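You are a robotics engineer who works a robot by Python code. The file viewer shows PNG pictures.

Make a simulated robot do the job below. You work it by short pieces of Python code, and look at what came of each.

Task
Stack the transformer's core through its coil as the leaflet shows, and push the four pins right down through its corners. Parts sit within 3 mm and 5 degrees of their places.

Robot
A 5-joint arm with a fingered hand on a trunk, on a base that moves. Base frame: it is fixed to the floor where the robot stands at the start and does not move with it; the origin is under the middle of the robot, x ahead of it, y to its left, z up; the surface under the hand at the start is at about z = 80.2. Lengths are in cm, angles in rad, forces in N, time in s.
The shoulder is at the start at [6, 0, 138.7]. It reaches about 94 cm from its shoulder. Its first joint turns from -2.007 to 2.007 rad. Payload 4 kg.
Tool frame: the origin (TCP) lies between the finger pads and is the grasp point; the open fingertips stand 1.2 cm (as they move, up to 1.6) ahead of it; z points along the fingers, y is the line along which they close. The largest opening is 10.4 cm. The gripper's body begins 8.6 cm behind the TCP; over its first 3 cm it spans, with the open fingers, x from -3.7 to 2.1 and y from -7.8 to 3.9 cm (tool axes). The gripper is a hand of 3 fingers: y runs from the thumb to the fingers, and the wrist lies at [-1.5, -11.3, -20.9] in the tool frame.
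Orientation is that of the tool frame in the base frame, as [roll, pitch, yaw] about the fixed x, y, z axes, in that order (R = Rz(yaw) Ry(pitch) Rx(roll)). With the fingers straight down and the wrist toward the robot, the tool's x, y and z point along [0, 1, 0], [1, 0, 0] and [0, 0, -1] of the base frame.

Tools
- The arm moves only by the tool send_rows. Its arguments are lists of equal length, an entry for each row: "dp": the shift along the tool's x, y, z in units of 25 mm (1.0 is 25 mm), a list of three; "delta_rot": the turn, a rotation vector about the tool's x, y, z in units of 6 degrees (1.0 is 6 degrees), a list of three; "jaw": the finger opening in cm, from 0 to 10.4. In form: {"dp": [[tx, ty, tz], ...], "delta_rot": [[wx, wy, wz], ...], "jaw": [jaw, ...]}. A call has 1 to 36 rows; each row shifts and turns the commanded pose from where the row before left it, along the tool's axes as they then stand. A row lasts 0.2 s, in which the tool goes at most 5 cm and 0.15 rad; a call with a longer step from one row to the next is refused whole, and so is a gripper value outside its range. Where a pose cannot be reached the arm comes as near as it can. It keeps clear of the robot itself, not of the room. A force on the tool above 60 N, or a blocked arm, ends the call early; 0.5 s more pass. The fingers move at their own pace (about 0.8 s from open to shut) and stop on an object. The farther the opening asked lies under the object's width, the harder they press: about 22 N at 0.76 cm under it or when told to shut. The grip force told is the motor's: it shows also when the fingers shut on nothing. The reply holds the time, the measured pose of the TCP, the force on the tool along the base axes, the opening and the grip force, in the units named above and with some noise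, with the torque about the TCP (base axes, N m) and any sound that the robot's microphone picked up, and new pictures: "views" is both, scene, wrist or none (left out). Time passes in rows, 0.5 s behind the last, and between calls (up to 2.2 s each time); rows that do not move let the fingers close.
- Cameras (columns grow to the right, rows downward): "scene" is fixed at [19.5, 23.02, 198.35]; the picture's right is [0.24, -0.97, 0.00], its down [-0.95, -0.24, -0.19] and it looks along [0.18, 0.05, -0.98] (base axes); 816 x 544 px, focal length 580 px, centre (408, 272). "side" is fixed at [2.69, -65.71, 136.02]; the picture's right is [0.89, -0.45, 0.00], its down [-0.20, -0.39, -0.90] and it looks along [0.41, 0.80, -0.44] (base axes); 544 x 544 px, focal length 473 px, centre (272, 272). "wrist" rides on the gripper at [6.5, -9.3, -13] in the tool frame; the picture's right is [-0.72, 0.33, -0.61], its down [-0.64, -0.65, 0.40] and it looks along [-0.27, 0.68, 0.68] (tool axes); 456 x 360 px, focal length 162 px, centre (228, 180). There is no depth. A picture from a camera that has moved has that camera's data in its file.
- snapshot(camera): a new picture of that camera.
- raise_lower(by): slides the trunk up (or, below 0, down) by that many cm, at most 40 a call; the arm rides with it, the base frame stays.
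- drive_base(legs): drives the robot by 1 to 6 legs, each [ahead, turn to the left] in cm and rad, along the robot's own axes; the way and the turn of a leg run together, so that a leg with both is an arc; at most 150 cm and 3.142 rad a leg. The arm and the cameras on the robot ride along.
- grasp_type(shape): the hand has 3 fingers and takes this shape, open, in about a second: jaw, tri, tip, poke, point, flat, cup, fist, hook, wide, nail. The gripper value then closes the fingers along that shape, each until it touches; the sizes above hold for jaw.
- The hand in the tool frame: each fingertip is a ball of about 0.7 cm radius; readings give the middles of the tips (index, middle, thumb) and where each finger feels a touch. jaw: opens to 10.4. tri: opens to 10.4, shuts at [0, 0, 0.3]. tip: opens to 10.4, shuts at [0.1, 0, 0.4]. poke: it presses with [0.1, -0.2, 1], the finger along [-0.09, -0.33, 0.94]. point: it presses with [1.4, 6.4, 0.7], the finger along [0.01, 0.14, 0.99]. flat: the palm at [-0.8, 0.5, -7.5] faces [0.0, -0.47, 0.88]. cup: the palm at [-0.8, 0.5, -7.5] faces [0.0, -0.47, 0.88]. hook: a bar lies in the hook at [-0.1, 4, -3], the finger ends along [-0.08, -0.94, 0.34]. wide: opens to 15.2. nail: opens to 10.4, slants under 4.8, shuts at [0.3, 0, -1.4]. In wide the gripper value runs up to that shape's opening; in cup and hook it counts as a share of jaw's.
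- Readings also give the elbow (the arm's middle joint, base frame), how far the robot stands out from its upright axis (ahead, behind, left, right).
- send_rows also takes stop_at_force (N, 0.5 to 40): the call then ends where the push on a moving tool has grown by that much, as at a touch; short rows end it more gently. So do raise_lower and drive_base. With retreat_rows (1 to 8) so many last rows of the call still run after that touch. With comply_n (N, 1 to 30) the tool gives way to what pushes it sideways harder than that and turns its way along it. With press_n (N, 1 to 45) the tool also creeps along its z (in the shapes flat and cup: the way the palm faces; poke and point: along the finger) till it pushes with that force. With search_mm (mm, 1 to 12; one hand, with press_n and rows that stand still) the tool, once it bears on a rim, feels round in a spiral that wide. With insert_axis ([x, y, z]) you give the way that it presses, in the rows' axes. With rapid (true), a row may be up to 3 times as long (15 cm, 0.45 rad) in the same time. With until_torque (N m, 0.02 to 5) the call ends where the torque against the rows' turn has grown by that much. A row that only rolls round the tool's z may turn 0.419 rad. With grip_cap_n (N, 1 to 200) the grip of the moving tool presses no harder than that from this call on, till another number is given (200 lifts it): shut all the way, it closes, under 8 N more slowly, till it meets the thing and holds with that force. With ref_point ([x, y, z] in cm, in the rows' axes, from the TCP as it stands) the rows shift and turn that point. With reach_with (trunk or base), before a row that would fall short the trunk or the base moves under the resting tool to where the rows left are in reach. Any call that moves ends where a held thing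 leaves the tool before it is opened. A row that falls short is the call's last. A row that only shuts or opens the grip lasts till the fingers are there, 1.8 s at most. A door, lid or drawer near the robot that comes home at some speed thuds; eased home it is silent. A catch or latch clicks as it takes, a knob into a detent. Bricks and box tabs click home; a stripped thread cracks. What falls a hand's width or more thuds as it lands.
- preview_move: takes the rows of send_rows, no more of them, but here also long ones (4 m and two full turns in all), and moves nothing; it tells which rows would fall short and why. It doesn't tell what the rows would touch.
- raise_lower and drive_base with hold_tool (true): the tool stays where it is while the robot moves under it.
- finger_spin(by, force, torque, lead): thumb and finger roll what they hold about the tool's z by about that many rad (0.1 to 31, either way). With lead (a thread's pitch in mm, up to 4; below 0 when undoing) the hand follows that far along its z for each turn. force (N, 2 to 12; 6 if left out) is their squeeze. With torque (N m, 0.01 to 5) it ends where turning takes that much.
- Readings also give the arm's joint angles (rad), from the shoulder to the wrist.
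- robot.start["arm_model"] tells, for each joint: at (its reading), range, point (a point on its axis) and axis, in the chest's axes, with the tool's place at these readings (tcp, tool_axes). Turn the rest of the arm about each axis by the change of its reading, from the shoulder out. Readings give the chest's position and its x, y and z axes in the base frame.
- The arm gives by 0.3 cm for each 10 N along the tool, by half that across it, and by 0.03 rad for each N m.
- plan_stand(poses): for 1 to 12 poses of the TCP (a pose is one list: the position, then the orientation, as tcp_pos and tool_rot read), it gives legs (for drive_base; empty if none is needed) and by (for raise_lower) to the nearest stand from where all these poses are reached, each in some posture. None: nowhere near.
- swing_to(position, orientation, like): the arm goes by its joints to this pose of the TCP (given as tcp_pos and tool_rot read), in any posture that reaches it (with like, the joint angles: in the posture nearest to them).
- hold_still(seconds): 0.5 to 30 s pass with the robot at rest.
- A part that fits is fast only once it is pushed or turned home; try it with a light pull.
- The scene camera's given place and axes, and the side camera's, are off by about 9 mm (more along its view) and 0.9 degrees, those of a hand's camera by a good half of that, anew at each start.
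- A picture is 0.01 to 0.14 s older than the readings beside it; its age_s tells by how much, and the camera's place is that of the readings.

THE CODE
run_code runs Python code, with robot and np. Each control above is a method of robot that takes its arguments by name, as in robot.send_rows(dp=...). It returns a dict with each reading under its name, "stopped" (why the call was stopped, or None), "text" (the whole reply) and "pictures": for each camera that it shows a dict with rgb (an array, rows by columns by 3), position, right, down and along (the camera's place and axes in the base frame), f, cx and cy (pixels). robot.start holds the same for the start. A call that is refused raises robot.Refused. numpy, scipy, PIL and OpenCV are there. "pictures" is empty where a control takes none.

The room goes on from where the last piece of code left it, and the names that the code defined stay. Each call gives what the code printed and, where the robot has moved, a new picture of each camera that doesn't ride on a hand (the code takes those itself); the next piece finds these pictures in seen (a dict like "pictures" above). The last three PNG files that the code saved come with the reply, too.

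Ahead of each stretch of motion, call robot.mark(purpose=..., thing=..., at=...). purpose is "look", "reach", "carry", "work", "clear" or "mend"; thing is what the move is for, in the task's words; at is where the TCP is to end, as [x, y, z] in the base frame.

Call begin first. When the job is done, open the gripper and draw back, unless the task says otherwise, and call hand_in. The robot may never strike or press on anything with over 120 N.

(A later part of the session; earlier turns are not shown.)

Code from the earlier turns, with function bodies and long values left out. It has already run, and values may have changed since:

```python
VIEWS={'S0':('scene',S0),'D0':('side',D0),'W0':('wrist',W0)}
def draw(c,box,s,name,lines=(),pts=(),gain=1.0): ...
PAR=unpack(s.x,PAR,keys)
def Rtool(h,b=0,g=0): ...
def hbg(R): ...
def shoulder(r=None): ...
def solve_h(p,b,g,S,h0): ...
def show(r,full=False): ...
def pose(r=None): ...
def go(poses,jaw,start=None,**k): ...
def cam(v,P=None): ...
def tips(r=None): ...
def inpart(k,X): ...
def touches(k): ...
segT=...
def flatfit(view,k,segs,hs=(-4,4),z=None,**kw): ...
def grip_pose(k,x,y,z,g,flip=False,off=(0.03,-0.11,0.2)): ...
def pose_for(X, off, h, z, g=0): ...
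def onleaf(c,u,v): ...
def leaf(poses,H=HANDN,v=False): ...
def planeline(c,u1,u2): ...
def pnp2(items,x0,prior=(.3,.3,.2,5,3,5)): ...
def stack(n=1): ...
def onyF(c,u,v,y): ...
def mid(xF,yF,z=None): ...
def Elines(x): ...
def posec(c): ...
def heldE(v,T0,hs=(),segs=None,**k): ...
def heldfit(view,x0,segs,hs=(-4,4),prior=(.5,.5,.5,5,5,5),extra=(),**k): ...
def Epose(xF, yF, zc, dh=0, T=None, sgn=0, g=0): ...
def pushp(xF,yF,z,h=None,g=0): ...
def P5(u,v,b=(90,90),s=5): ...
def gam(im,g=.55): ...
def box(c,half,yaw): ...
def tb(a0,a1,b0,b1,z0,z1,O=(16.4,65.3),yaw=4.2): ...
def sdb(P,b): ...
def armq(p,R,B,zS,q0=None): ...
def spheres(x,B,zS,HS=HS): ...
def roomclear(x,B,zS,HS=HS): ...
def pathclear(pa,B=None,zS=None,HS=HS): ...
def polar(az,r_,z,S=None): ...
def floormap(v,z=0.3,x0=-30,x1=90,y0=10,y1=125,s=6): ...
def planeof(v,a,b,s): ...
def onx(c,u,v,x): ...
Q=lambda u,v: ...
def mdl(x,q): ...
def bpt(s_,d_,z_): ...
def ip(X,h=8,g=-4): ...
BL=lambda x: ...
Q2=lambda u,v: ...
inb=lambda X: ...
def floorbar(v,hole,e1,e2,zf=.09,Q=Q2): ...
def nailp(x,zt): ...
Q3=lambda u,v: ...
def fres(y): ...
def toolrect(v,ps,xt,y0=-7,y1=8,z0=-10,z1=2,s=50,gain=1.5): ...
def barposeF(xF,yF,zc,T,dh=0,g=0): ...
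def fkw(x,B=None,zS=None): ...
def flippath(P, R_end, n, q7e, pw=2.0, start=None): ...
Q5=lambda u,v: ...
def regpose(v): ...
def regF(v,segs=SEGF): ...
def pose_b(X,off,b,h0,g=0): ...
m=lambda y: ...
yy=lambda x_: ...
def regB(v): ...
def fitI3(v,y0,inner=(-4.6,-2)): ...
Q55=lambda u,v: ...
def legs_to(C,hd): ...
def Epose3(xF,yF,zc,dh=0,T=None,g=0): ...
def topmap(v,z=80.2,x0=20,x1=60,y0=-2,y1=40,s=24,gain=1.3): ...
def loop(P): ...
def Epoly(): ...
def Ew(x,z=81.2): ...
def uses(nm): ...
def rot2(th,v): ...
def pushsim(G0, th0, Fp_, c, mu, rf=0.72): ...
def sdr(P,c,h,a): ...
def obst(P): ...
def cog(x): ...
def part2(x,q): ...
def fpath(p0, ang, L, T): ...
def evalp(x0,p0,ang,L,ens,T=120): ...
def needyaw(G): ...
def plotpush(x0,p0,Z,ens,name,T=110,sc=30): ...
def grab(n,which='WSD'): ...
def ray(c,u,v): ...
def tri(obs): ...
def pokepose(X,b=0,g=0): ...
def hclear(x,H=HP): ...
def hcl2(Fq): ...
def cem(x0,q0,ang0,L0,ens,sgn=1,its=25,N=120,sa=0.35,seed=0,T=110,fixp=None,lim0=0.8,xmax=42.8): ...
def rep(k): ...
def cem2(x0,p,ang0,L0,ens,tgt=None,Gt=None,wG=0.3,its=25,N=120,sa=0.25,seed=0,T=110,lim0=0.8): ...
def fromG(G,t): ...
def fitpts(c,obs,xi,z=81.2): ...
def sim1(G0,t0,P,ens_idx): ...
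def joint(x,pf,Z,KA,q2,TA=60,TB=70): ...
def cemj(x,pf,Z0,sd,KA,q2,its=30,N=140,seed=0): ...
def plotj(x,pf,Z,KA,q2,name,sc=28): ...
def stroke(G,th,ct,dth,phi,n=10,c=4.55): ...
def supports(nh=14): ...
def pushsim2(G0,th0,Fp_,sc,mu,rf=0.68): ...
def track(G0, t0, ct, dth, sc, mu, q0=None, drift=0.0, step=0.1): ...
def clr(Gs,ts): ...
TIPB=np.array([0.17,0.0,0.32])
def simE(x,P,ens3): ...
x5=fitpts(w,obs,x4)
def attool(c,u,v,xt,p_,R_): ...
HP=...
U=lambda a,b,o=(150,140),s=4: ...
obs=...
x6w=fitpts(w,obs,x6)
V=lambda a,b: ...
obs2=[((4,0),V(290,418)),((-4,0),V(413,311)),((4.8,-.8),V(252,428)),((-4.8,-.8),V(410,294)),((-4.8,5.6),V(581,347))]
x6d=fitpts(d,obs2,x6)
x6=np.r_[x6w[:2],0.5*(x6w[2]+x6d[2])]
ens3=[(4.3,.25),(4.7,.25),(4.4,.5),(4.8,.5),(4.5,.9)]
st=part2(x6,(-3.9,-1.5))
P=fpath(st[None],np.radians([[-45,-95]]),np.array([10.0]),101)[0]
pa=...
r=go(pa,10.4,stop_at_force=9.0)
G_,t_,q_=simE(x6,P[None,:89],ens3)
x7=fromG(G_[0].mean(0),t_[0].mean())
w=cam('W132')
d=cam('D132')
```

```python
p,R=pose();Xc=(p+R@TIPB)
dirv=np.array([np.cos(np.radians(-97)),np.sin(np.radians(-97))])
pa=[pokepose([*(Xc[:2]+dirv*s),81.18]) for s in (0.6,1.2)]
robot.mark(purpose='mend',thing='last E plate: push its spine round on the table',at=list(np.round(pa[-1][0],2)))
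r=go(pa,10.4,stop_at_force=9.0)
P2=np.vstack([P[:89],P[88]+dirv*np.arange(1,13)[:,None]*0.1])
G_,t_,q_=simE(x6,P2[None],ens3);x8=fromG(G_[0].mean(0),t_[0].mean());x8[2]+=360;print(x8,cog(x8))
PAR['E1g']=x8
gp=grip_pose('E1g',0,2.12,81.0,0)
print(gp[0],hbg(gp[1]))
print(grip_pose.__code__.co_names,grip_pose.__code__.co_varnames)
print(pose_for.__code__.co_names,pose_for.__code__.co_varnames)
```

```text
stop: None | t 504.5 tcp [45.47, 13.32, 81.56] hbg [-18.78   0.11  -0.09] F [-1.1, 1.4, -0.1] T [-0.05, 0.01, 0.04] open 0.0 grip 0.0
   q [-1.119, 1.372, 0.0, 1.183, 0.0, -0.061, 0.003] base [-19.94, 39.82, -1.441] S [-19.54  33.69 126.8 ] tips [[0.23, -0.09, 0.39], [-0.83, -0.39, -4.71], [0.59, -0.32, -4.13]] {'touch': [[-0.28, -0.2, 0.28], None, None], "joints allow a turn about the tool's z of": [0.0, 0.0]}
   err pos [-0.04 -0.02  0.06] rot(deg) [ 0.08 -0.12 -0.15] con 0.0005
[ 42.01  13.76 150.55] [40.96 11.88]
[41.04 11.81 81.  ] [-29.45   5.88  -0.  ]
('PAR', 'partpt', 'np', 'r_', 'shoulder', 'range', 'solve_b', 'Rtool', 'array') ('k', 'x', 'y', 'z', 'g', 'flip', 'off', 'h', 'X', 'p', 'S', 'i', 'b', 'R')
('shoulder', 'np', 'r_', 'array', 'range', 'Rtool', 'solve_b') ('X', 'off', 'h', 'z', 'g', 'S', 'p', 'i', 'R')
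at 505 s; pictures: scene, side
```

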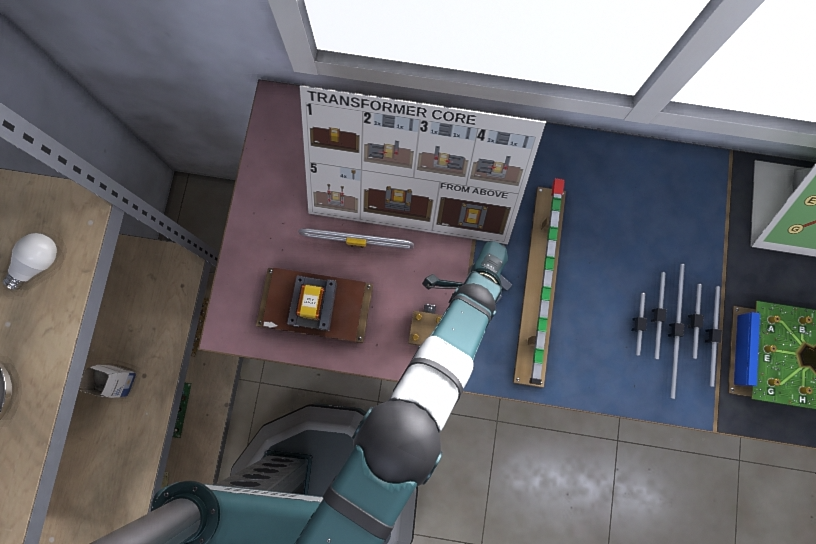

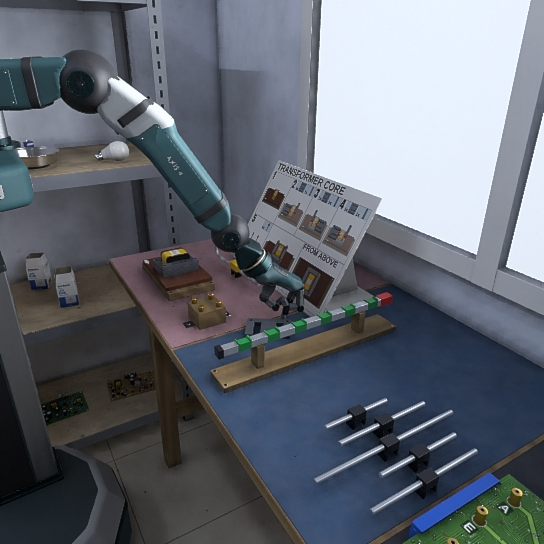

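```python
grab(133,'WD');w=cam('W133');d=cam('D133')
draw(w,(150,140,390,360),4,'a.png',lines=[Ew(x8)],gain=1.2)
draw(d,(200,260,340,360),7,'b.png',lines=[Ew(x8)],gain=1.4)
```

```text
at 505 s; pictures: a.png, b.png
```

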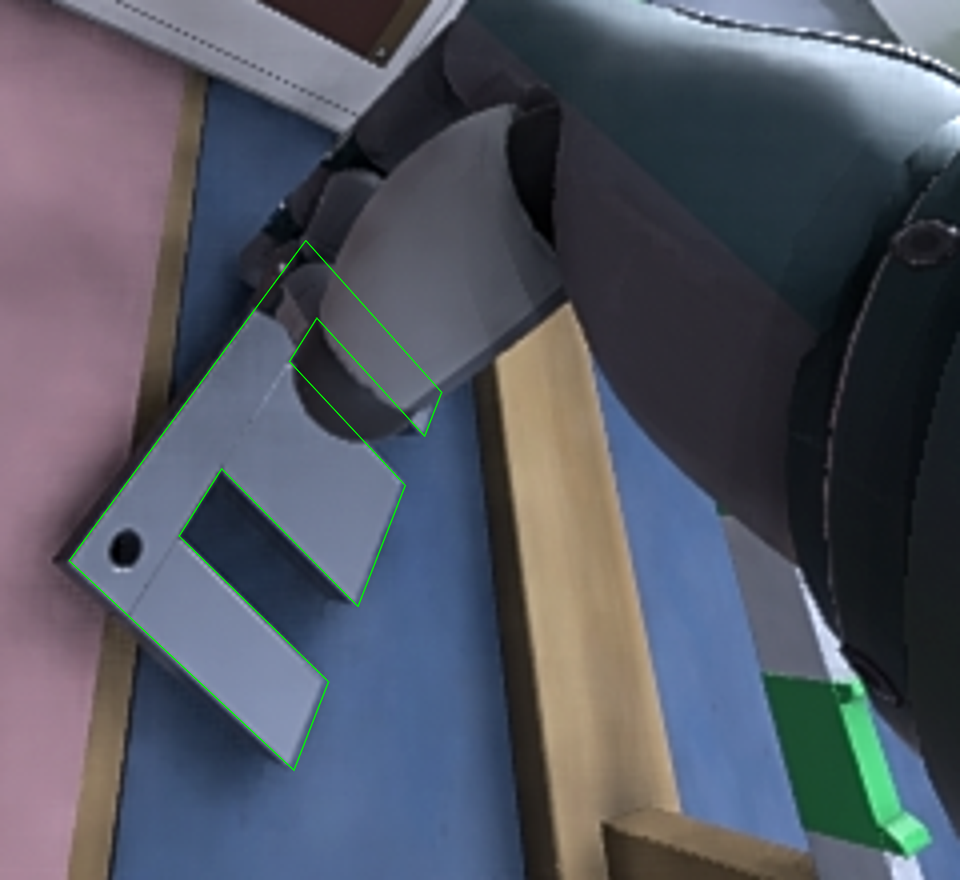

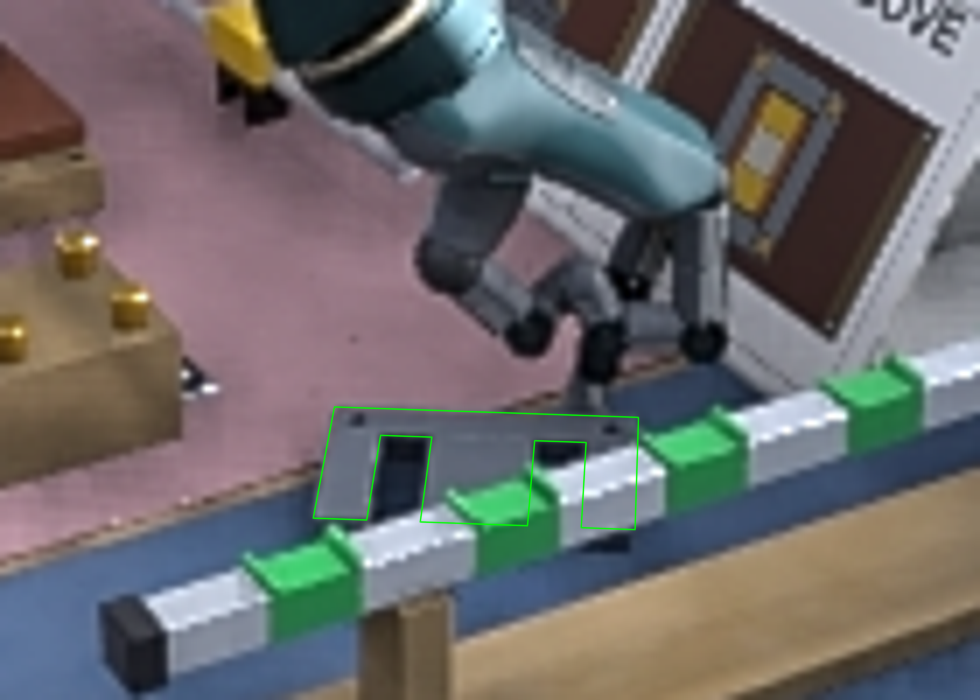

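```python
p,R=pose()
top=grip_pose('E1g',0,2.12,84.8,0)
def lerp(A,B,s,sz=None,g=None):
    # pose between two poses, kept on the arm's 5-joint constraint by heading
    pa_,Ra=A;pb_,Rb=B;ha,ba,ga=hbg(Ra);hb,bb,gb=hbg(Rb)
    pp=pa_+(pb_-pa_)*np.array([s,s,s if sz is None else sz]);b_=ba+(bb-ba)*s;g_=ga+(gb-ga)*s
    return pp,Rtool(solve_h(pp,b_,g_,shoulder(),ha+(hb-ha)*s),b_,g_)
A=(p+np.array([0.12,0.25,0]),R)
pa=[lerp(A,top,0.0,0.25),lerp(A,top,0.2,0.65),lerp(A,top,0.55,0.92),lerp(A,top,0.87,1.0),top]
robot.mark(purpose='reach',thing='last E plate',at=list(np.round(grip_pose('E1g',0,2.12,81.35,0)[0],2)))
r=go(pa,10.4)
r=show(robot.grasp_type(shape='tip'))
pa=[grip_pose('E1g',0,2.12,z,0) for z in (84.5,84.1,83.7,83.3,83.1)]
r=go(pa,3.5)
grab(134,'WD');w=cam('W134');d=cam('D134')
draw(w,(150,140,350,340),5,'a.png',lines=[Ew(x8)],pts=list(tips()[[0,2]]),gain=1.2)
draw(d,(200,260,340,360),7,'b.png',lines=[Ew(x8)],gain=1.4)
```

```text
stop: None | t 506.0 tcp [41.05, 11.79, 84.72] hbg [-29.47   6.02  -0.32] F [-0.4, 0.2, 0.0] T [0.02, 0.01, 0.0] open 0.0 grip 0.0
   q [-1.066, 1.213, 0.0, 1.457, 0.0, -0.188, 0.171] base [-19.94, 39.82, -1.441] S [-19.55  33.68 126.8 ] tips [[0.17, 0.08, 0.32], [-0.83, -0.39, -4.71], [0.62, -0.31, -4.06]] {"joints allow a turn about the tool's z of": [0.0, 0.0]}
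   err pos [ 0.01 -0.02 -0.08] rot(deg) [-0.04 -0.34 -0.02] con 0.0013
stop: None | t 506.9 tcp [41.02, 11.75, 84.73] hbg [-29.4    5.84  -0.2 ] F [-0.5, 0.0, 0.5] T [0.01, 0.0, -0.02] open 9.37 grip 0.1
   q [-1.065, 1.211, 0.0, 1.457, 0.0, -0.185, 0.169] base [-19.94, 39.82, -1.443] S [-19.55  33.68 126.8 ] tips [[0.02, 5.71, 0.28], [-0.83, -0.39, -4.71], [-0.03, -5.59, 0.18]] {}
stop: None | t 508.4 tcp [41.1, 11.87, 83.07] hbg [-29.4    5.84  -0.2 ] F [0.4, -0.2, 0.1] T [0.0, 0.0, 0.02] open 3.09 grip 0.1
   q [-1.066, 1.257, 0.0, 1.424, 0.0, -0.195, 0.169] base [-19.94, 39.82, -1.443] S [-19.55  33.68 126.8 ] tips [[0.07, 1.8, 0.34], [-0.88, -0.37, -4.84], [0.0, -1.95, 0.15]] {"joints allow a turn about the tool's z of": [0.0, 0.0]}
   err pos [ 0.06  0.06 -0.03] rot(deg) [-0.14 -0.15  0.05] con -0.0016
at 508 s; pictures: scene, side, a.png, b.png
```

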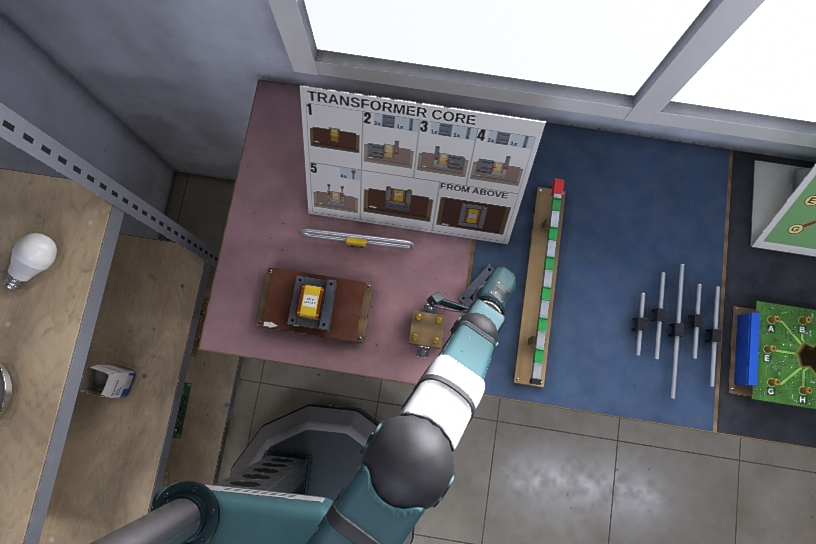

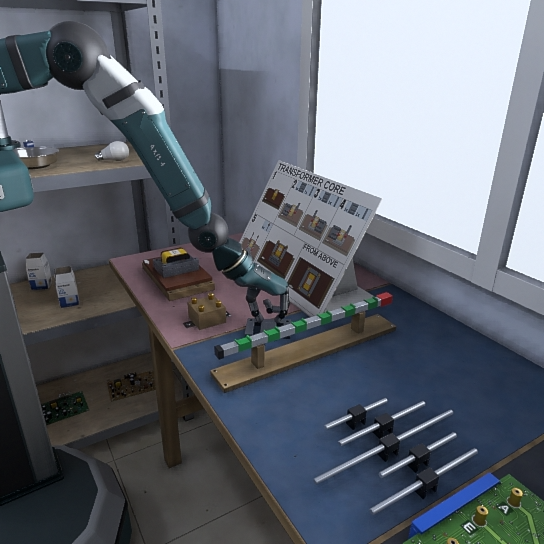

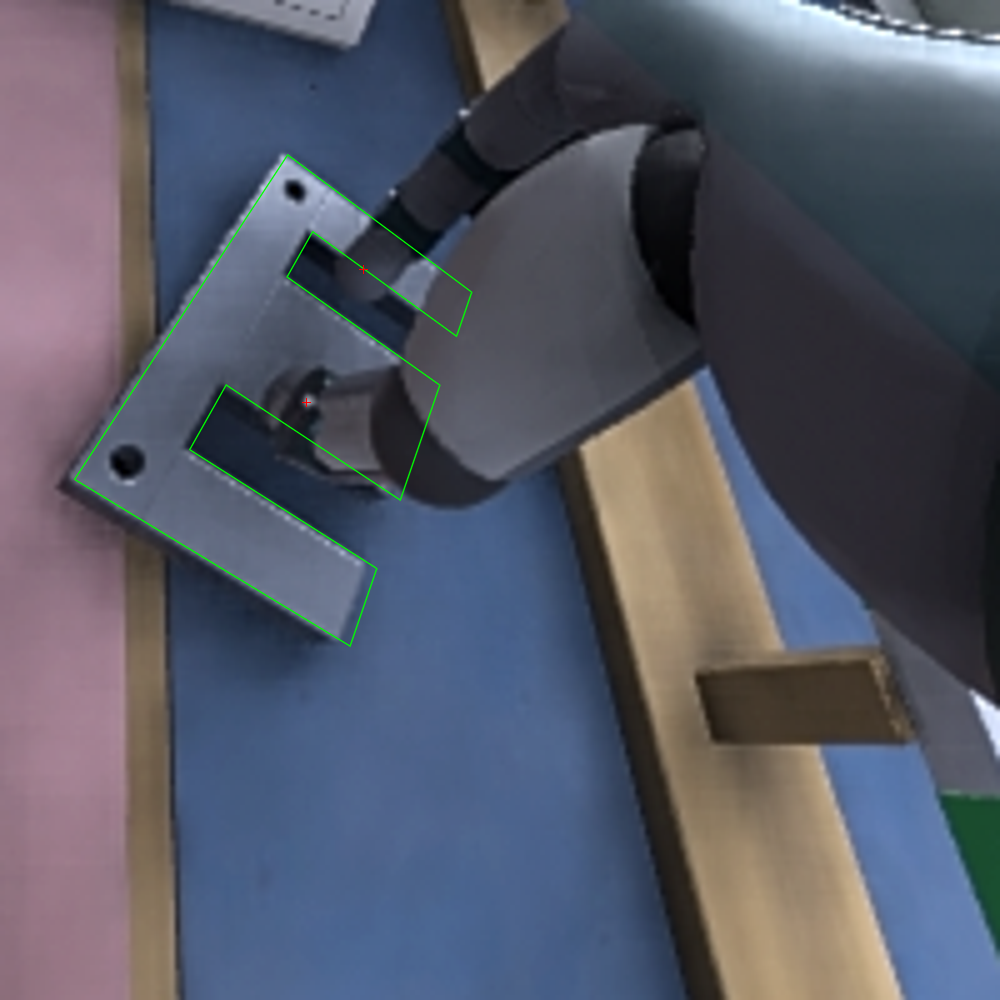

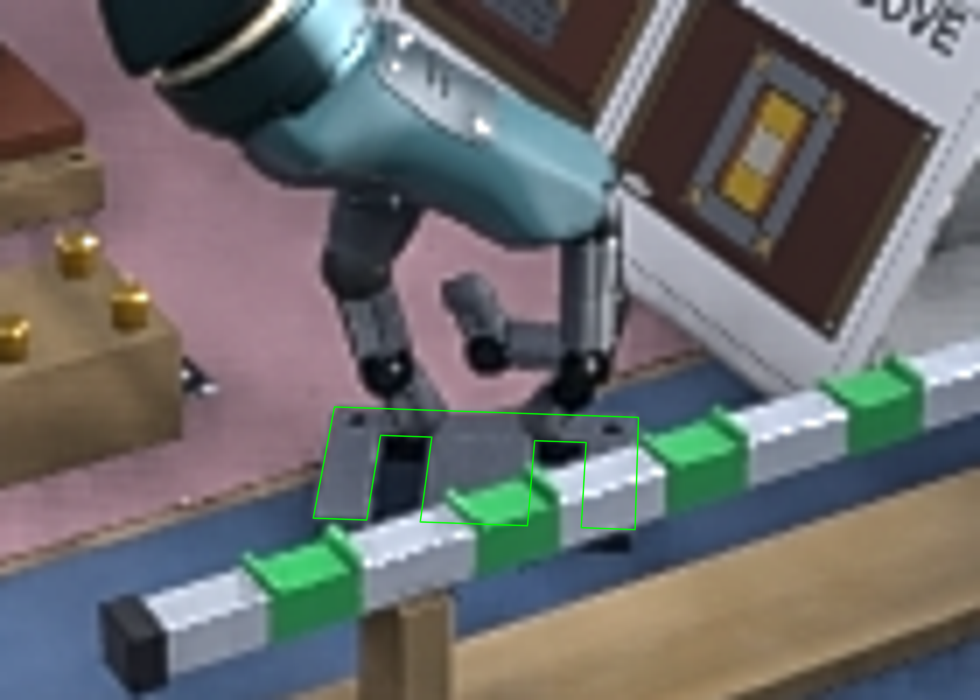

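```python
grab(135,'WD');w=cam('W135');d=cam('D135')
p,R=pose()
draw(w,(150,140,350,340),5,'a.png',lines=[Ew(x8)],pts=[p+R@np.array([0,2.45,.35]),p+R@np.array([0,-2.5,.2])],gain=1.2)
draw(d,(220,270,320,340),10,'b.png',lines=[Ew(x8)],pts=[p+R@np.array([0,2.45,.35]),p+R@np.array([0,-2.5,.2])],gain=1.4)
print(r['text'])
```

```text
time: 508.4
tcp_pos: [41.1, 11.87, 83.07]
tool_rot: [3.138, -0.102, 1.058]
wrist_force: [0.4, -0.2, 0.1]
wrist_torque: [0.0, 0.0, 0.02]
opening: 3.09
grasp_force: 0.1
shape: tip
fingertips: [[0.07, 1.8, 0.34], [-0.88, -0.37, -4.84], [0.0, -1.95, 0.15]]
joint angles: [-1.066, 1.257, 0.0, 1.424, 0.0, -0.195, 0.169]
elbow: [11.19, 21.27, 133.9]
joints allow a turn about the tool's z of: [0.0, 0.0]
trunk travel left (down, up): [-78.1, 20.9]
robot x, y, heading: [-19.94, 39.82, -1.443]
stands out: [40.2, 28.6, 61.6, 32.6]
chest position: [-20.3, 39.62, 126.8]
chest axes: [[0.1262, -0.992, 0.0], [0.992, 0.1262, -0.0003], [0.0003, 0.0, 1.0]]
at 508 s; pictures: a.png, b.png
```

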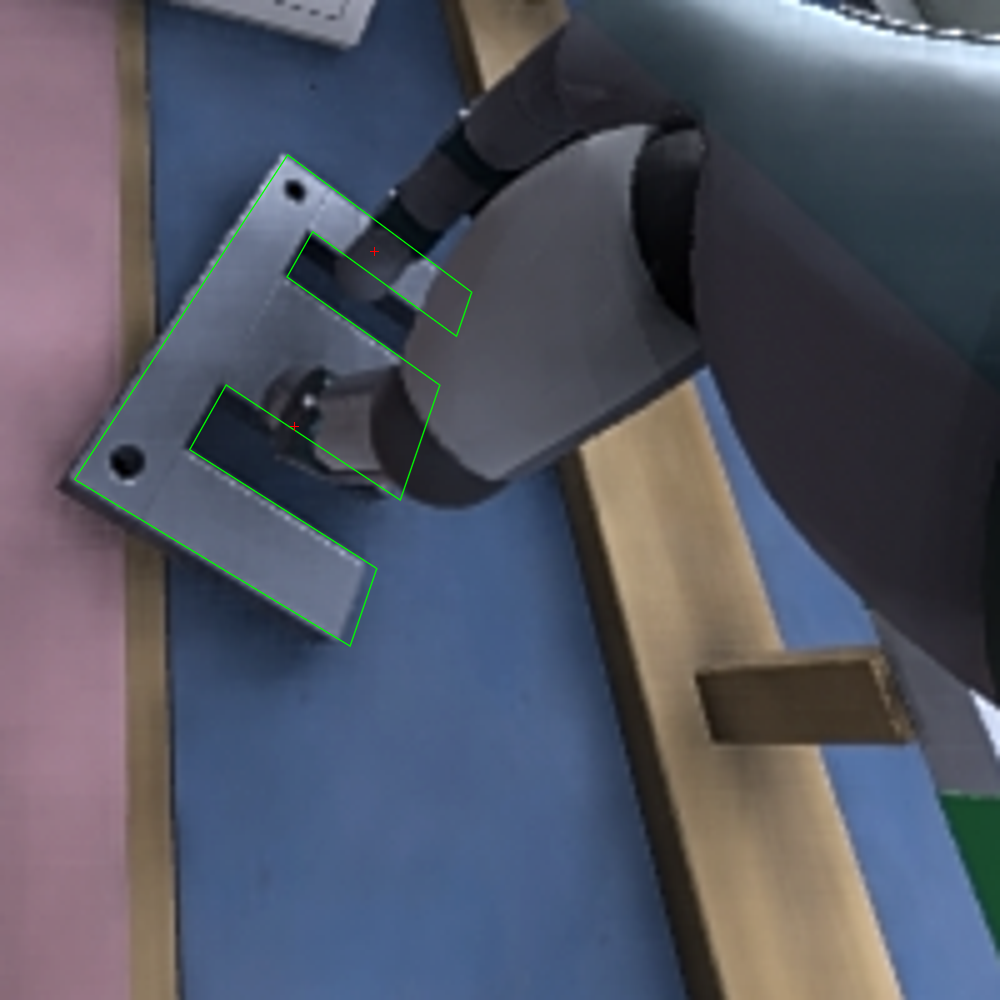

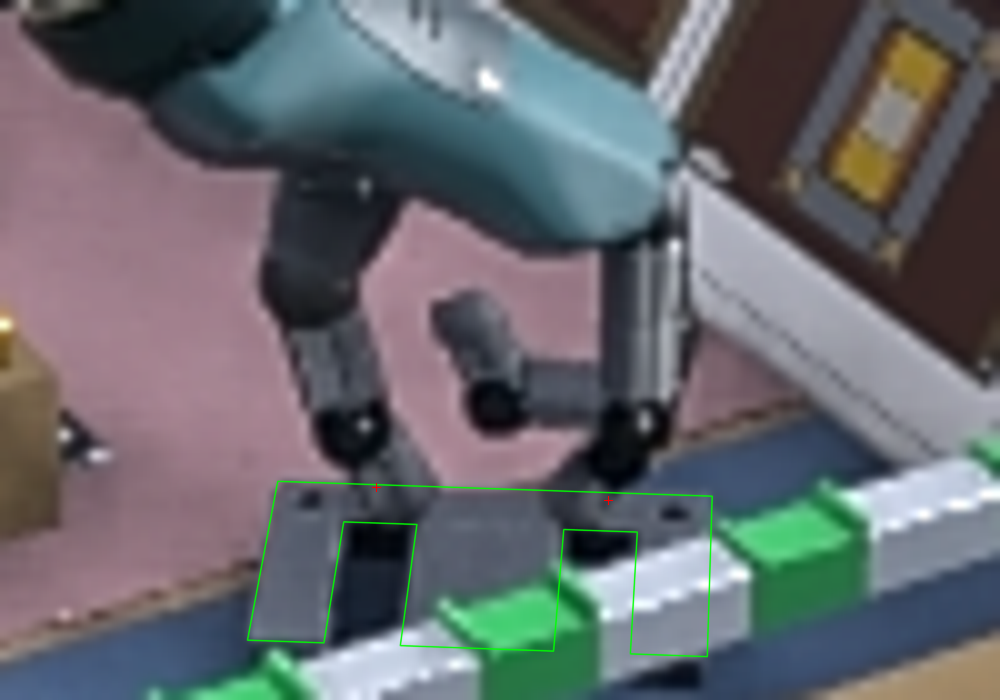

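```python
U=lambda a,b,o=(150,140),s=5:(o[0]+a/s,o[1]+b/s)
obs=[((4,0),U(127,462)),((-4,0),U(294,190)),((4.8,-.8),U(75,479)),((-4.8,-.8),U(285,153)),((4.8,5.6),U(343,641)),((3.2,5.6),U(369,566)),((3.2,.8),U(190,451)),((1.6,.8),U(224,386))]
xa=fitpts(w,obs,x8)
print(segT)
try:
    f=flatfit('W135','E1g',segT);print(f)
except Exception as e: print('ff',repr(e))
```

```text
[ 42.04  13.85 150.76] rms px 0.5665158951973874
[((-4.8, -0.8), (4.8, -0.8)), ((4.8, -0.8), (4.8, 5.6)), ((-4.8, -0.8), (-4.8, 1.6)), ((1.6, 0.8), (3.2, 0.8)), ((3.2, 0.8), (3.2, 5.6)), ((-3.2, 0.8), (-1.6, 0.8)), ((-1.64, 0.8), (-1.64, 3.6)), ((3.2, 5.6), (4.8, 5.6))]
fit [42.05, 13.882, 81.178, 150.529, -0.0, -0.0] +- [0.01 0.01 0.03 0.13 0.02 0.02]
 seg res [0.03, -0.2, -0.05, 0.0, 0.22, -0.01, -0.03, -1.0] [array([-0.01, -0.01]), array([0.02, 0.07])]
[ 42.05  13.88  81.18 150.53  -0.    -0.  ]
at 508 s; pictures: none, as the robot has not moved
```

```python
PAR['E1g']=np.array([42.05,13.88,150.55])
st_=posec(w);print(st_[0],hbg(st_[1]))
pa=[grip_pose('E1g',0,2.12,z,0) for z in (82.9,82.75,82.65)]
r=go(pa,3.5,start=st_)
print([inpart('E1g',t) for t in tips(r)[[0,2]]])
```

```text
[40.28 11.43 83.7 ] [-29.93   5.89   0.17]
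stop: None | t 509.5 tcp [41.61, 12.38, 82.16] hbg [-28.84   6.07  -0.26] F [-1.1, 0.3, 3.7] T [-0.02, -0.04, -0.06] open 3.4 grip 0.0
   q [-1.079, 1.292, 0.0, 1.377, 0.0, -0.185, 0.175] base [-19.94, 39.82, -1.443] S [-19.62  33.65 126.9 ] tips [[0.0, 2.3, 0.34], [-0.9, -0.35, -4.71], [-0.03, -2.5, 0.29]] {'touch': [[0.26, 2.54, 1.01], None, None], "joints allow a turn about the tool's z of": [0.0, 0.0]}
   err pos [ 0.53  0.44 -0.49] rot(deg) [-0.04 -0.28  0.61] con 0.0015
[array([[-2.66,  1.46,  0.63]]), array([[2.14, 1.55, 0.65]])]
at 509 s; pictures: scene, side
```

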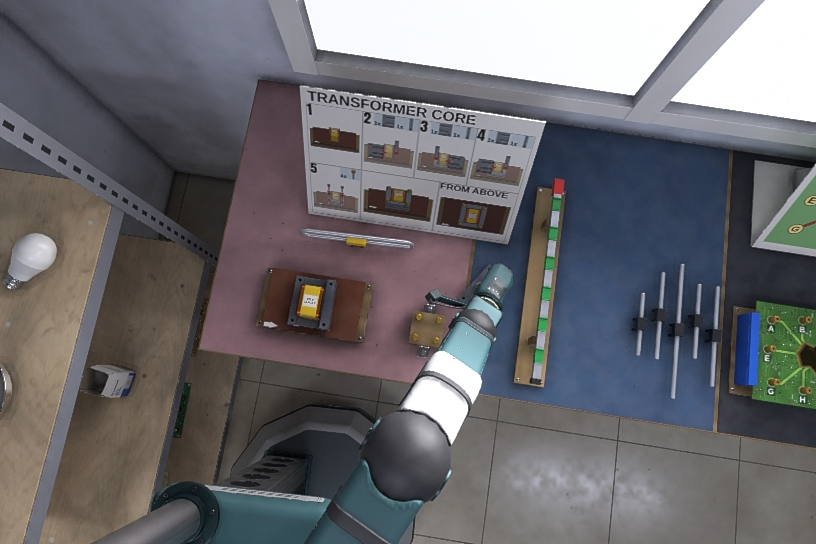

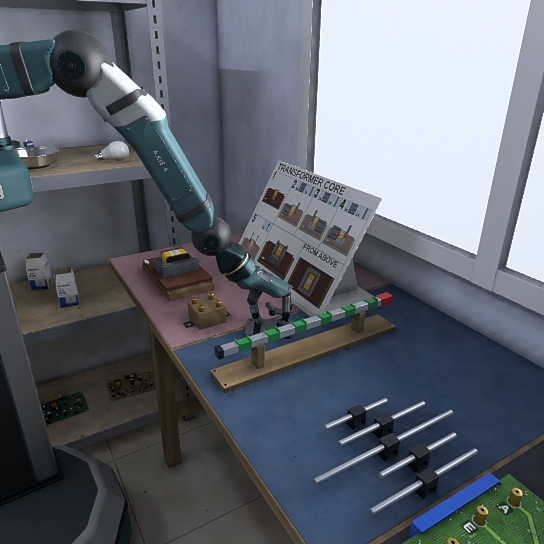

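```python
grab(136,'W');w=cam('W136')
st_=posec(VIEWS['W136'][1]);print(st_[0],hbg(st_[1]),pose()[0])
old=PAR['E1g'].copy()
f=flatfit('W136','E1g',segT[:6]);print(f,PAR['E1g'])
draw(w,(150,140,350,340),5,'a.png',lines=[Ew(old)],gain=1.2)
```

```text
[41.77 12.33 82.14] [-29.06   6.08  -0.2 ] [41.61 12.38 82.16]
fit [42.005, 13.784, 81.204, 150.503, 0.0, -0.0] +- [0.01 0.01 0.03 0.12 0.02 0.02]
 seg res [0.11, -0.21, -0.03, -0.17, 0.25, -0.01] [array([-0.06,  0.02]), array([-0.01, -0.01])]
[ 42.    13.78  81.2  150.5    0.    -0.  ] [ 42.05  13.88 150.55]
at 509 s; pictures: a.png
```

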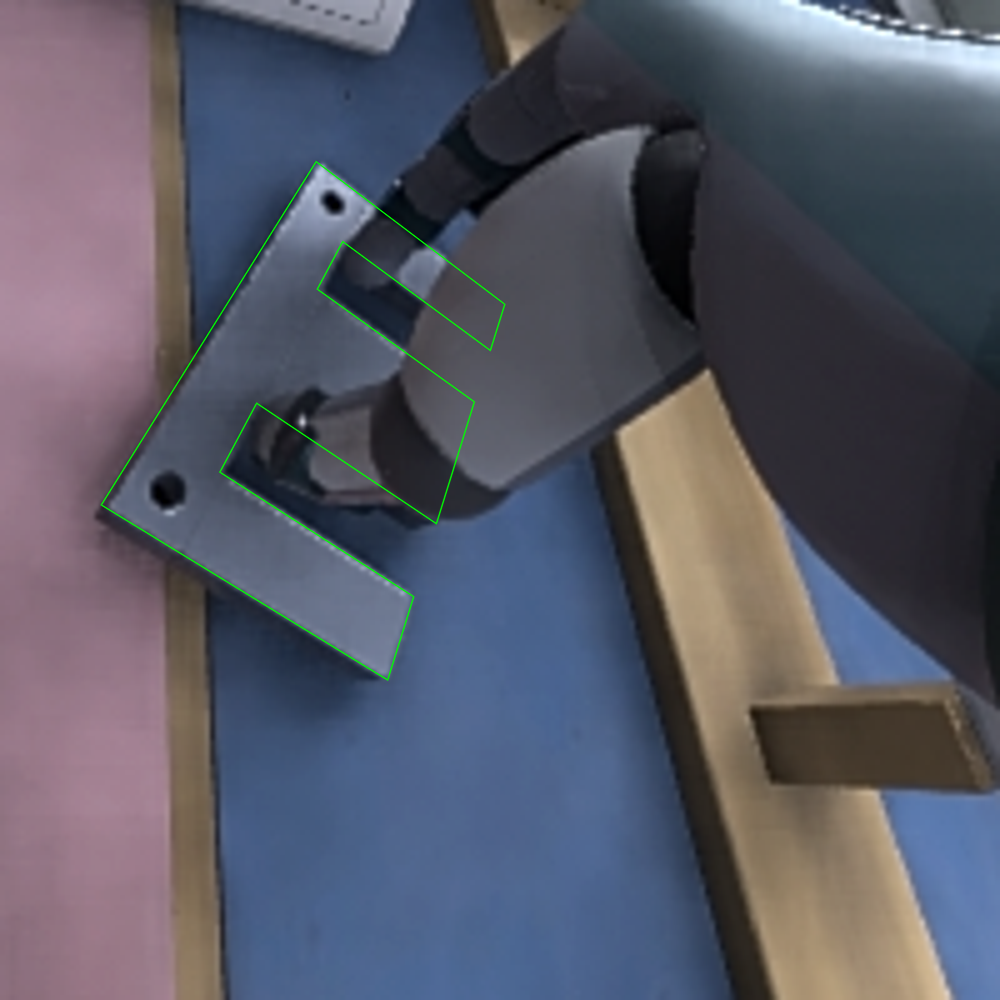

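```python
PAR['E1g']=np.array([42.01,13.80,150.5])
s0=(0.5*(st_[0]+pose()[0])+np.array([0,0,-0.12]),st_[1])
g1=grip_pose('E1g',0,2.12,82.55,0)
robot.mark(purpose='reach',thing='last E plate',at=list(np.round(grip_pose('E1g',0,2.12,81.35,0)[0],2)))
r=go([lerp(s0,g1,0.3,0.9),g1],3.5,start=s0)
print([inpart('E1g',t) for t in tips(r)[[0,2]]])
grab(137,'W');w=cam('W137')
f=flatfit('W137','E1g',segT[:6]);s1=posec(VIEWS['W137'][1])
PAR['E1h']=np.array([f[0],f[1],f[3]])
tl=np.array(r['fingertips'])[[0,2]]
print([inpart('E1h',s1[0]+s1[1]@t) for t in tl])
draw(w,(150,140,350,340),5,'a.png',lines=[Ew(PAR['E1h'])],gain=1.2)
```

```text
stop: None | t 510.4 tcp [41.13, 11.85, 82.54] hbg [-29.46   6.07  -0.2 ] F [-0.2, 0.4, 0.4] T [0.01, 0.0, 0.0] open 3.66 grip 0.1
   q [-1.068, 1.271, 0.0, 1.408, 0.0, -0.195, 0.173] base [-19.94, 39.82, -1.443] S [-19.57  33.63 126.89] tips [[-0.06, 2.55, 0.38], [-0.9, -0.35, -4.71], [-0.02, -2.65, 0.36]] {"joints allow a turn about the tool's z of": [0.0, 0.0]}
   err pos [ 0.09 -0.01 -0.01] rot(deg) [-0.03 -0.22  0.04] con 0.0012
[array([[-2.75,  2.15,  0.96]]), array([[2.45, 2.11, 0.97]])]
fit [42.056, 13.83, 81.209, 150.501, 0.0, -0.0] +- [0.01 0.01 0.03 0.12 0.02 0.02]
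 seg res [0.07, -0.18, -0.05, -0.06, 0.21, 0.03] [array([ 0.01, -0.01]), array([0.06, 0.03])]
[array([[-2.78,  2.13,  0.97]]), array([[2.42, 2.1 , 0.97]])]
at 510 s; pictures: scene, side, a.png
```

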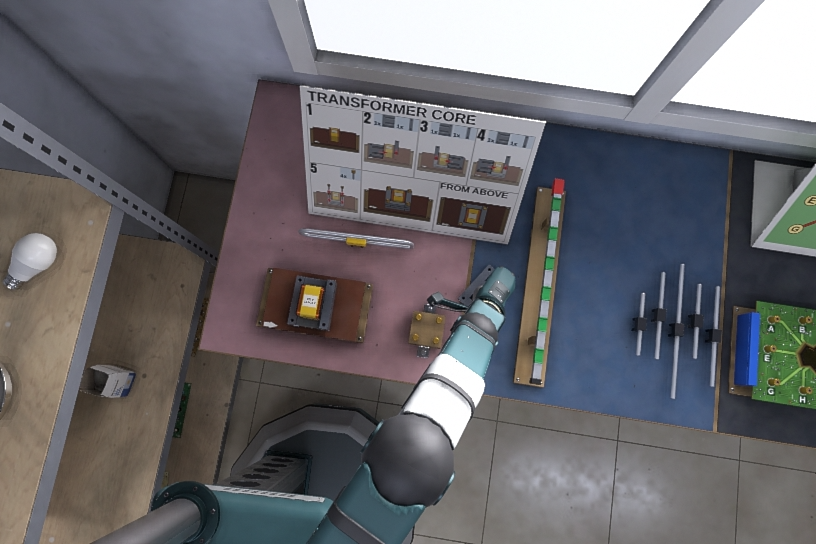

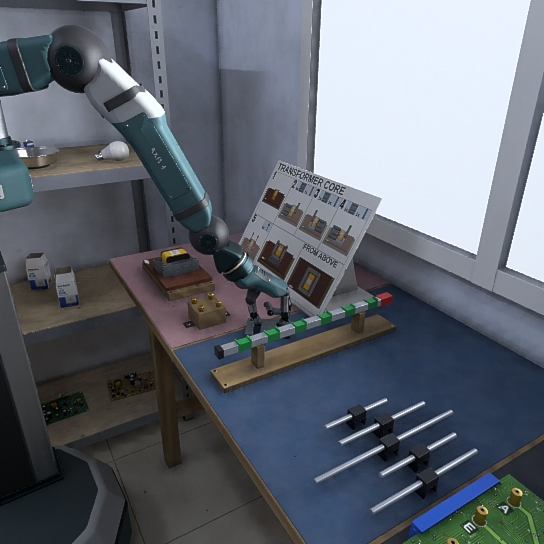

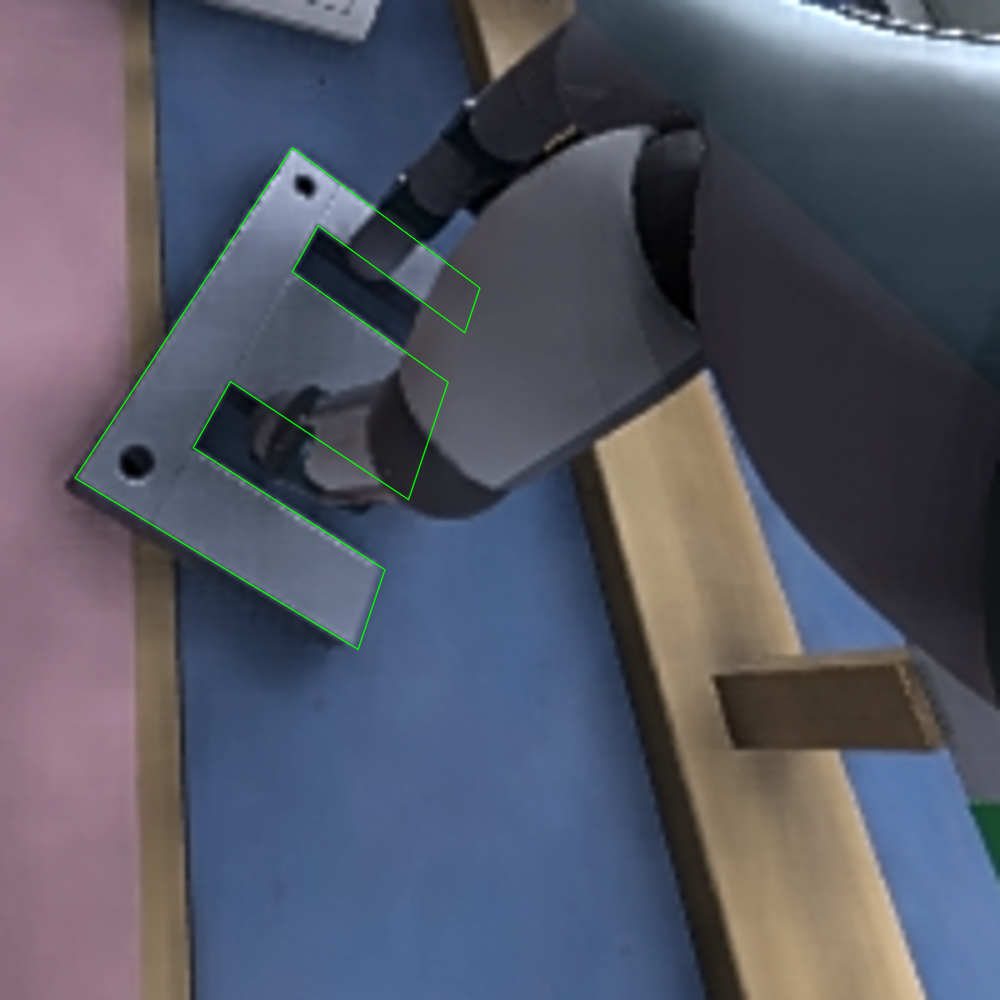

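```python
PAR['E1h']=np.array([42.056,13.83,150.5])
pa=[grip_pose('E1h',0.04,2.13,z,0) for z in (82.3,82.0,81.7,81.5,81.35,81.22)]
r=go(pa,3.5,start=s1,stop_at_force=3.0)
print([inpart('E1h',t) for t in tips(r)[[0,2]]]);print(touches('E1h'))
```

```text
stop: stopped in row 6: the force on the tool changed by as much as was asked; the commanded pose now lies on the row's line, as far along as the tool got | t 512.2 tcp [41.01, 11.98, 81.53] hbg [-29.62   5.96   0.49] F [-0.7, 1.0, 0.1] T [0.0, -0.04, 0.02] open 3.26 grip 0.0
   q [-1.068, 1.299, 0.0, 1.384, 0.0, -0.185, 0.175] base [-19.94, 39.82, -1.441] S [-19.59  33.65 126.89] tips [[0.06, 2.33, 0.32], [-0.9, -0.35, -4.71], [0.1, -2.39, 0.28]] {'touch': [[0.06, 3.09, 0.29], None, [0.05, -3.06, 0.41]], "joints allow a turn about the tool's z of": [0.0, 0.0], 'stopped in row 6': "the force on the tool changed by as much as was asked; the commanded pose now lies on the row's line, as far along as the tool got"}
   err pos [-0.03  0.08  0.31] rot(deg) [ 0.19  0.45 -0.12] con -0.0019
[array([[-2.33,  2.04, -0.01]]), array([[2.39, 1.99, 0.08]])]
[array([-3.09,  2.04,  0.02]), None, array([ 3.06,  2.03, -0.05])]
at 512 s; pictures: scene, side
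```

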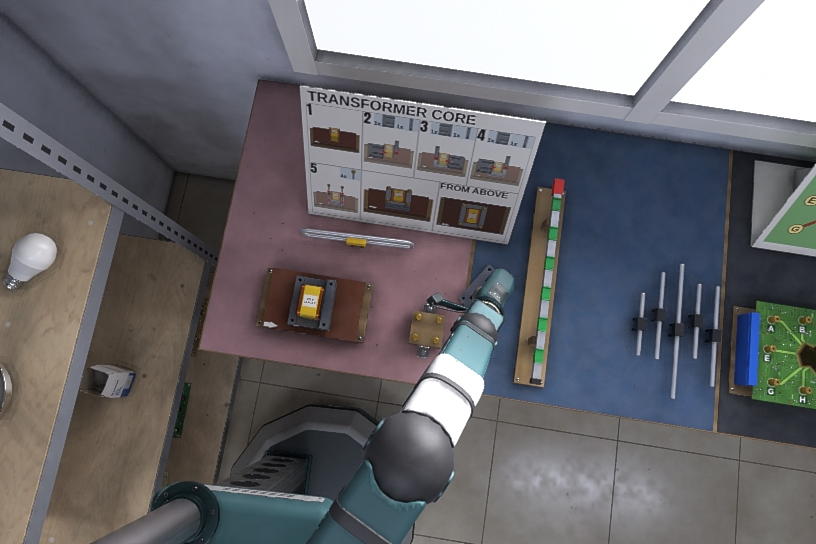

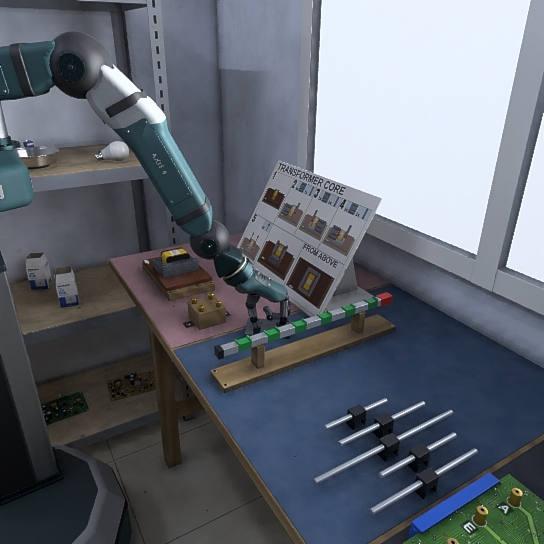

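```python
tl=np.array(r['fingertips'])[[0,2]]
for n in (138,139):
    grab(n,'W');f=flatfit('W%d'%n,'E1h',segT[:6]);s1=posec(VIEWS['W%d'%n][1])
    PAR['E1i']=np.array([f[0],f[1],f[3]])
    print(s1[0],hbg(s1[1]),[inpart('E1i',s1[0]+s1[1]@t) for t in tl],f[2])
w=cam('W139')
draw(w,(150,140,350,340),5,'a.png',lines=[Ew(PAR['E1i'])],gain=1.2)
```

```text
fit [42.001, 13.78, 81.204, 150.371, 0.0, -0.0] +- [0.01 0.01 0.03 0.13 0.02 0.02]
 seg res [0.02, -0.13, -0.05, 0.02, 0.24, 0.08] [array([ 0.04, -0.01]), array([0.07, 0.12])]
[40.99 11.88 81.49] [-29.62   5.88   0.46] [array([[-2.39,  2.06, -0.05]]), array([[2.33, 2.02, 0.03]])] 81.20351113521943
fit [42.002, 13.78, 81.203, 150.365, 0.0, -0.0] +- [0.01 0.01 0.03 0.13 0.02 0.02]
 seg res [0.02, -0.13, -0.04, 0.02, 0.24, 0.07] [array([ 0.03, -0.01]), array([0.06, 0.12])]
[40.99 11.88 81.49] [-29.62   5.88   0.46] [array([[-2.39,  2.06, -0.05]]), array([[2.33, 2.02, 0.03]])] 81.20299928799405
at 512 s; pictures: a.png
```

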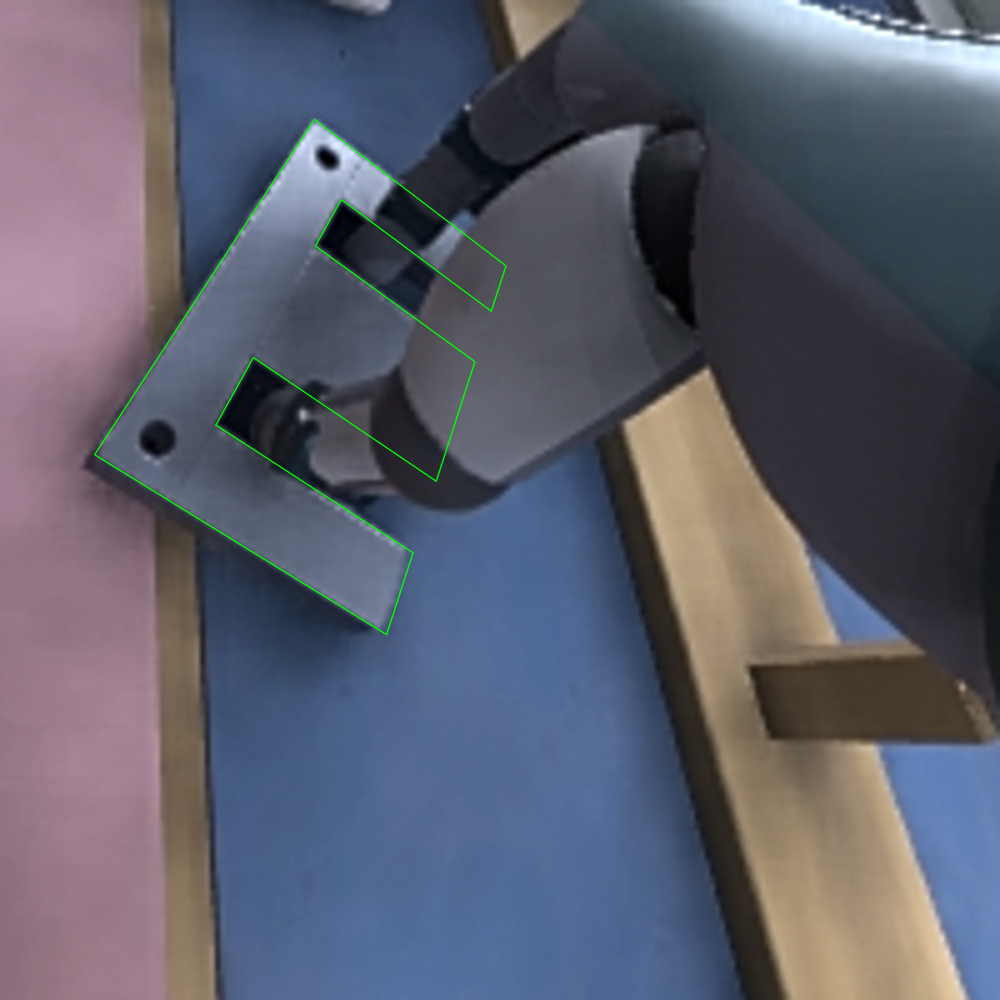

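```python
s1b=(s1[0]+np.array([0.01,0.05,0.02]),s1[1])
tg=grip_pose('E1i',0.0,2.12,81.27,0)
print(tg[0]-s1b[0])
r=go([lerp(s1b,tg,0.4),lerp(s1b,tg,0.8),tg,tg],3.15,start=s1b)
print([inpart('E1i',t) for t in tips(r)[[0,2]]]);print(touches('E1i'))
```

```text
[ 0.03 -0.09 -0.24]
stop: None | t 513.5 tcp [40.95, 11.89, 81.33] hbg [-29.5    5.96  -0.03] F [-1.4, 2.3, 4.1] T [-0.01, 0.02, 0.02] open 3.11 grip 0.1
   q [-1.066, 1.3, 0.0, 1.388, 0.0, -0.201, 0.173] base [-19.94, 39.82, -1.441] S [-19.6   33.66 126.89] tips [[0.05, 2.22, 0.5], [-0.9, -0.35, -4.71], [0.1, -2.39, 0.28]] {'touch': [[0.02, 2.98, 0.32], None, [-0.22, -2.6, 0.62]], "joints allow a turn about the tool's z of": [0.0, 0.0]}
   err pos [-0.07  0.05  0.06] rot(deg) [-0.11  0.02  0.14] con -0.0004
[array([[-2.24,  2.06, -0.36]]), array([[ 2.37,  2.04, -0.14]])]
[array([-3.  ,  2.1 , -0.19]), None, array([ 2.58,  2.32, -0.51])]
at 514 s; pictures: scene, side
```

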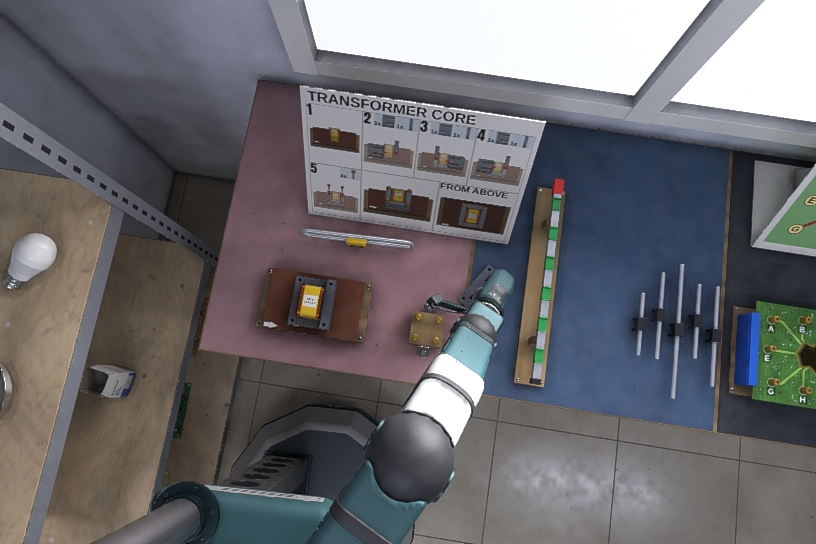

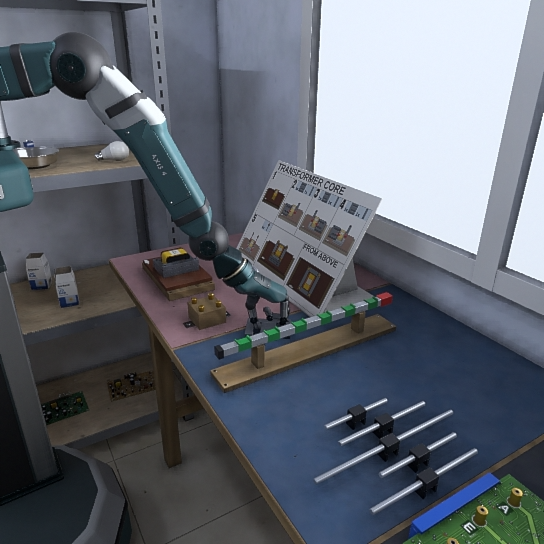

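```python
r=show(robot.send_rows(dp=[[0,0,0]]*5,delta_rot=[[0,0,0]]*5,jaw=[2.75,2.75,2.3,2.3,2.3]))
print([inpart('E1i',t) for t in tips(r)[[0,2]]]);print(touches('E1i'))
if r['grasp_force']>8:
    p,R=pose(r)
    robot.mark(purpose='carry',thing='last E plate: into the coil from the left',at=[30.0,48.1,86.3])
    pa=[(p+np.array([0,0,z]),R) for z in (0.15,0.35,0.6,0.9,1.2)]
    r=go(pa,2.3)
    grab(140,'WD');w=cam('W140');d=cam('D140')
    draw(w,(150,140,350,340),5,'a.png',gain=1.2)
    draw(d,(220,270,320,340),10,'b.png',gain=1.4)
```

```text
stop: None | t 515.0 tcp [40.94, 11.72, 81.48] hbg [-29.54   5.9    0.15] F [-2.9, 1.6, 2.9] T [-0.01, 0.08, 0.01] open 2.8 grip 14.7
   q [-1.065, 1.302, 0.0, 1.384, 0.0, -0.195, 0.171] base [-19.94, 39.82, -1.443] S [-19.61  33.66 126.89] tips [[0.04, 1.95, 0.38], [-0.92, -0.38, -5.67], [0.1, -2.27, 0.3]] {'mean force': [-1.17, 1.75, 2.64], 'touch': [[0.13, 1.53, 0.37], None, [0.05, -1.78, 0.38]], "joints allow a turn about the tool's z of": [0.0, 0.0]}
[array([[-2.04,  2.23, -0.1 ]]), array([[ 2.18,  2.19, -0.01]])]
[array([-1.62,  2.15, -0.08]), None, array([ 1.69,  2.23, -0.09])]
stop: None | t 516.4 tcp [41.11, 11.83, 82.53] hbg [-29.55   5.96   0.03] F [-0.9, 0.3, -3.3] T [-0.01, 0.0, 0.0] open 2.58 grip 9.3
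   q [-1.066, 1.271, 0.0, 1.407, 0.0, -0.19, 0.171] base [-19.94, 39.82, -1.443] S [-19.56  33.71 126.82] tips [[0.05, 2.04, 0.42], [-0.91, -0.3, -5.82], [0.1, -2.27, 0.3]] {'touch': [[0.13, 1.54, 0.33], None, [0.0, -1.59, 0.33]], "joints allow a turn about the tool's z of": [0.0, 0.0]}
   err pos [ 0.17  0.11 -0.15] rot(deg) [-0.01 -0.13 -0.01] con -0.0002
at 516 s; pictures: scene, side, a.png, b.png
```

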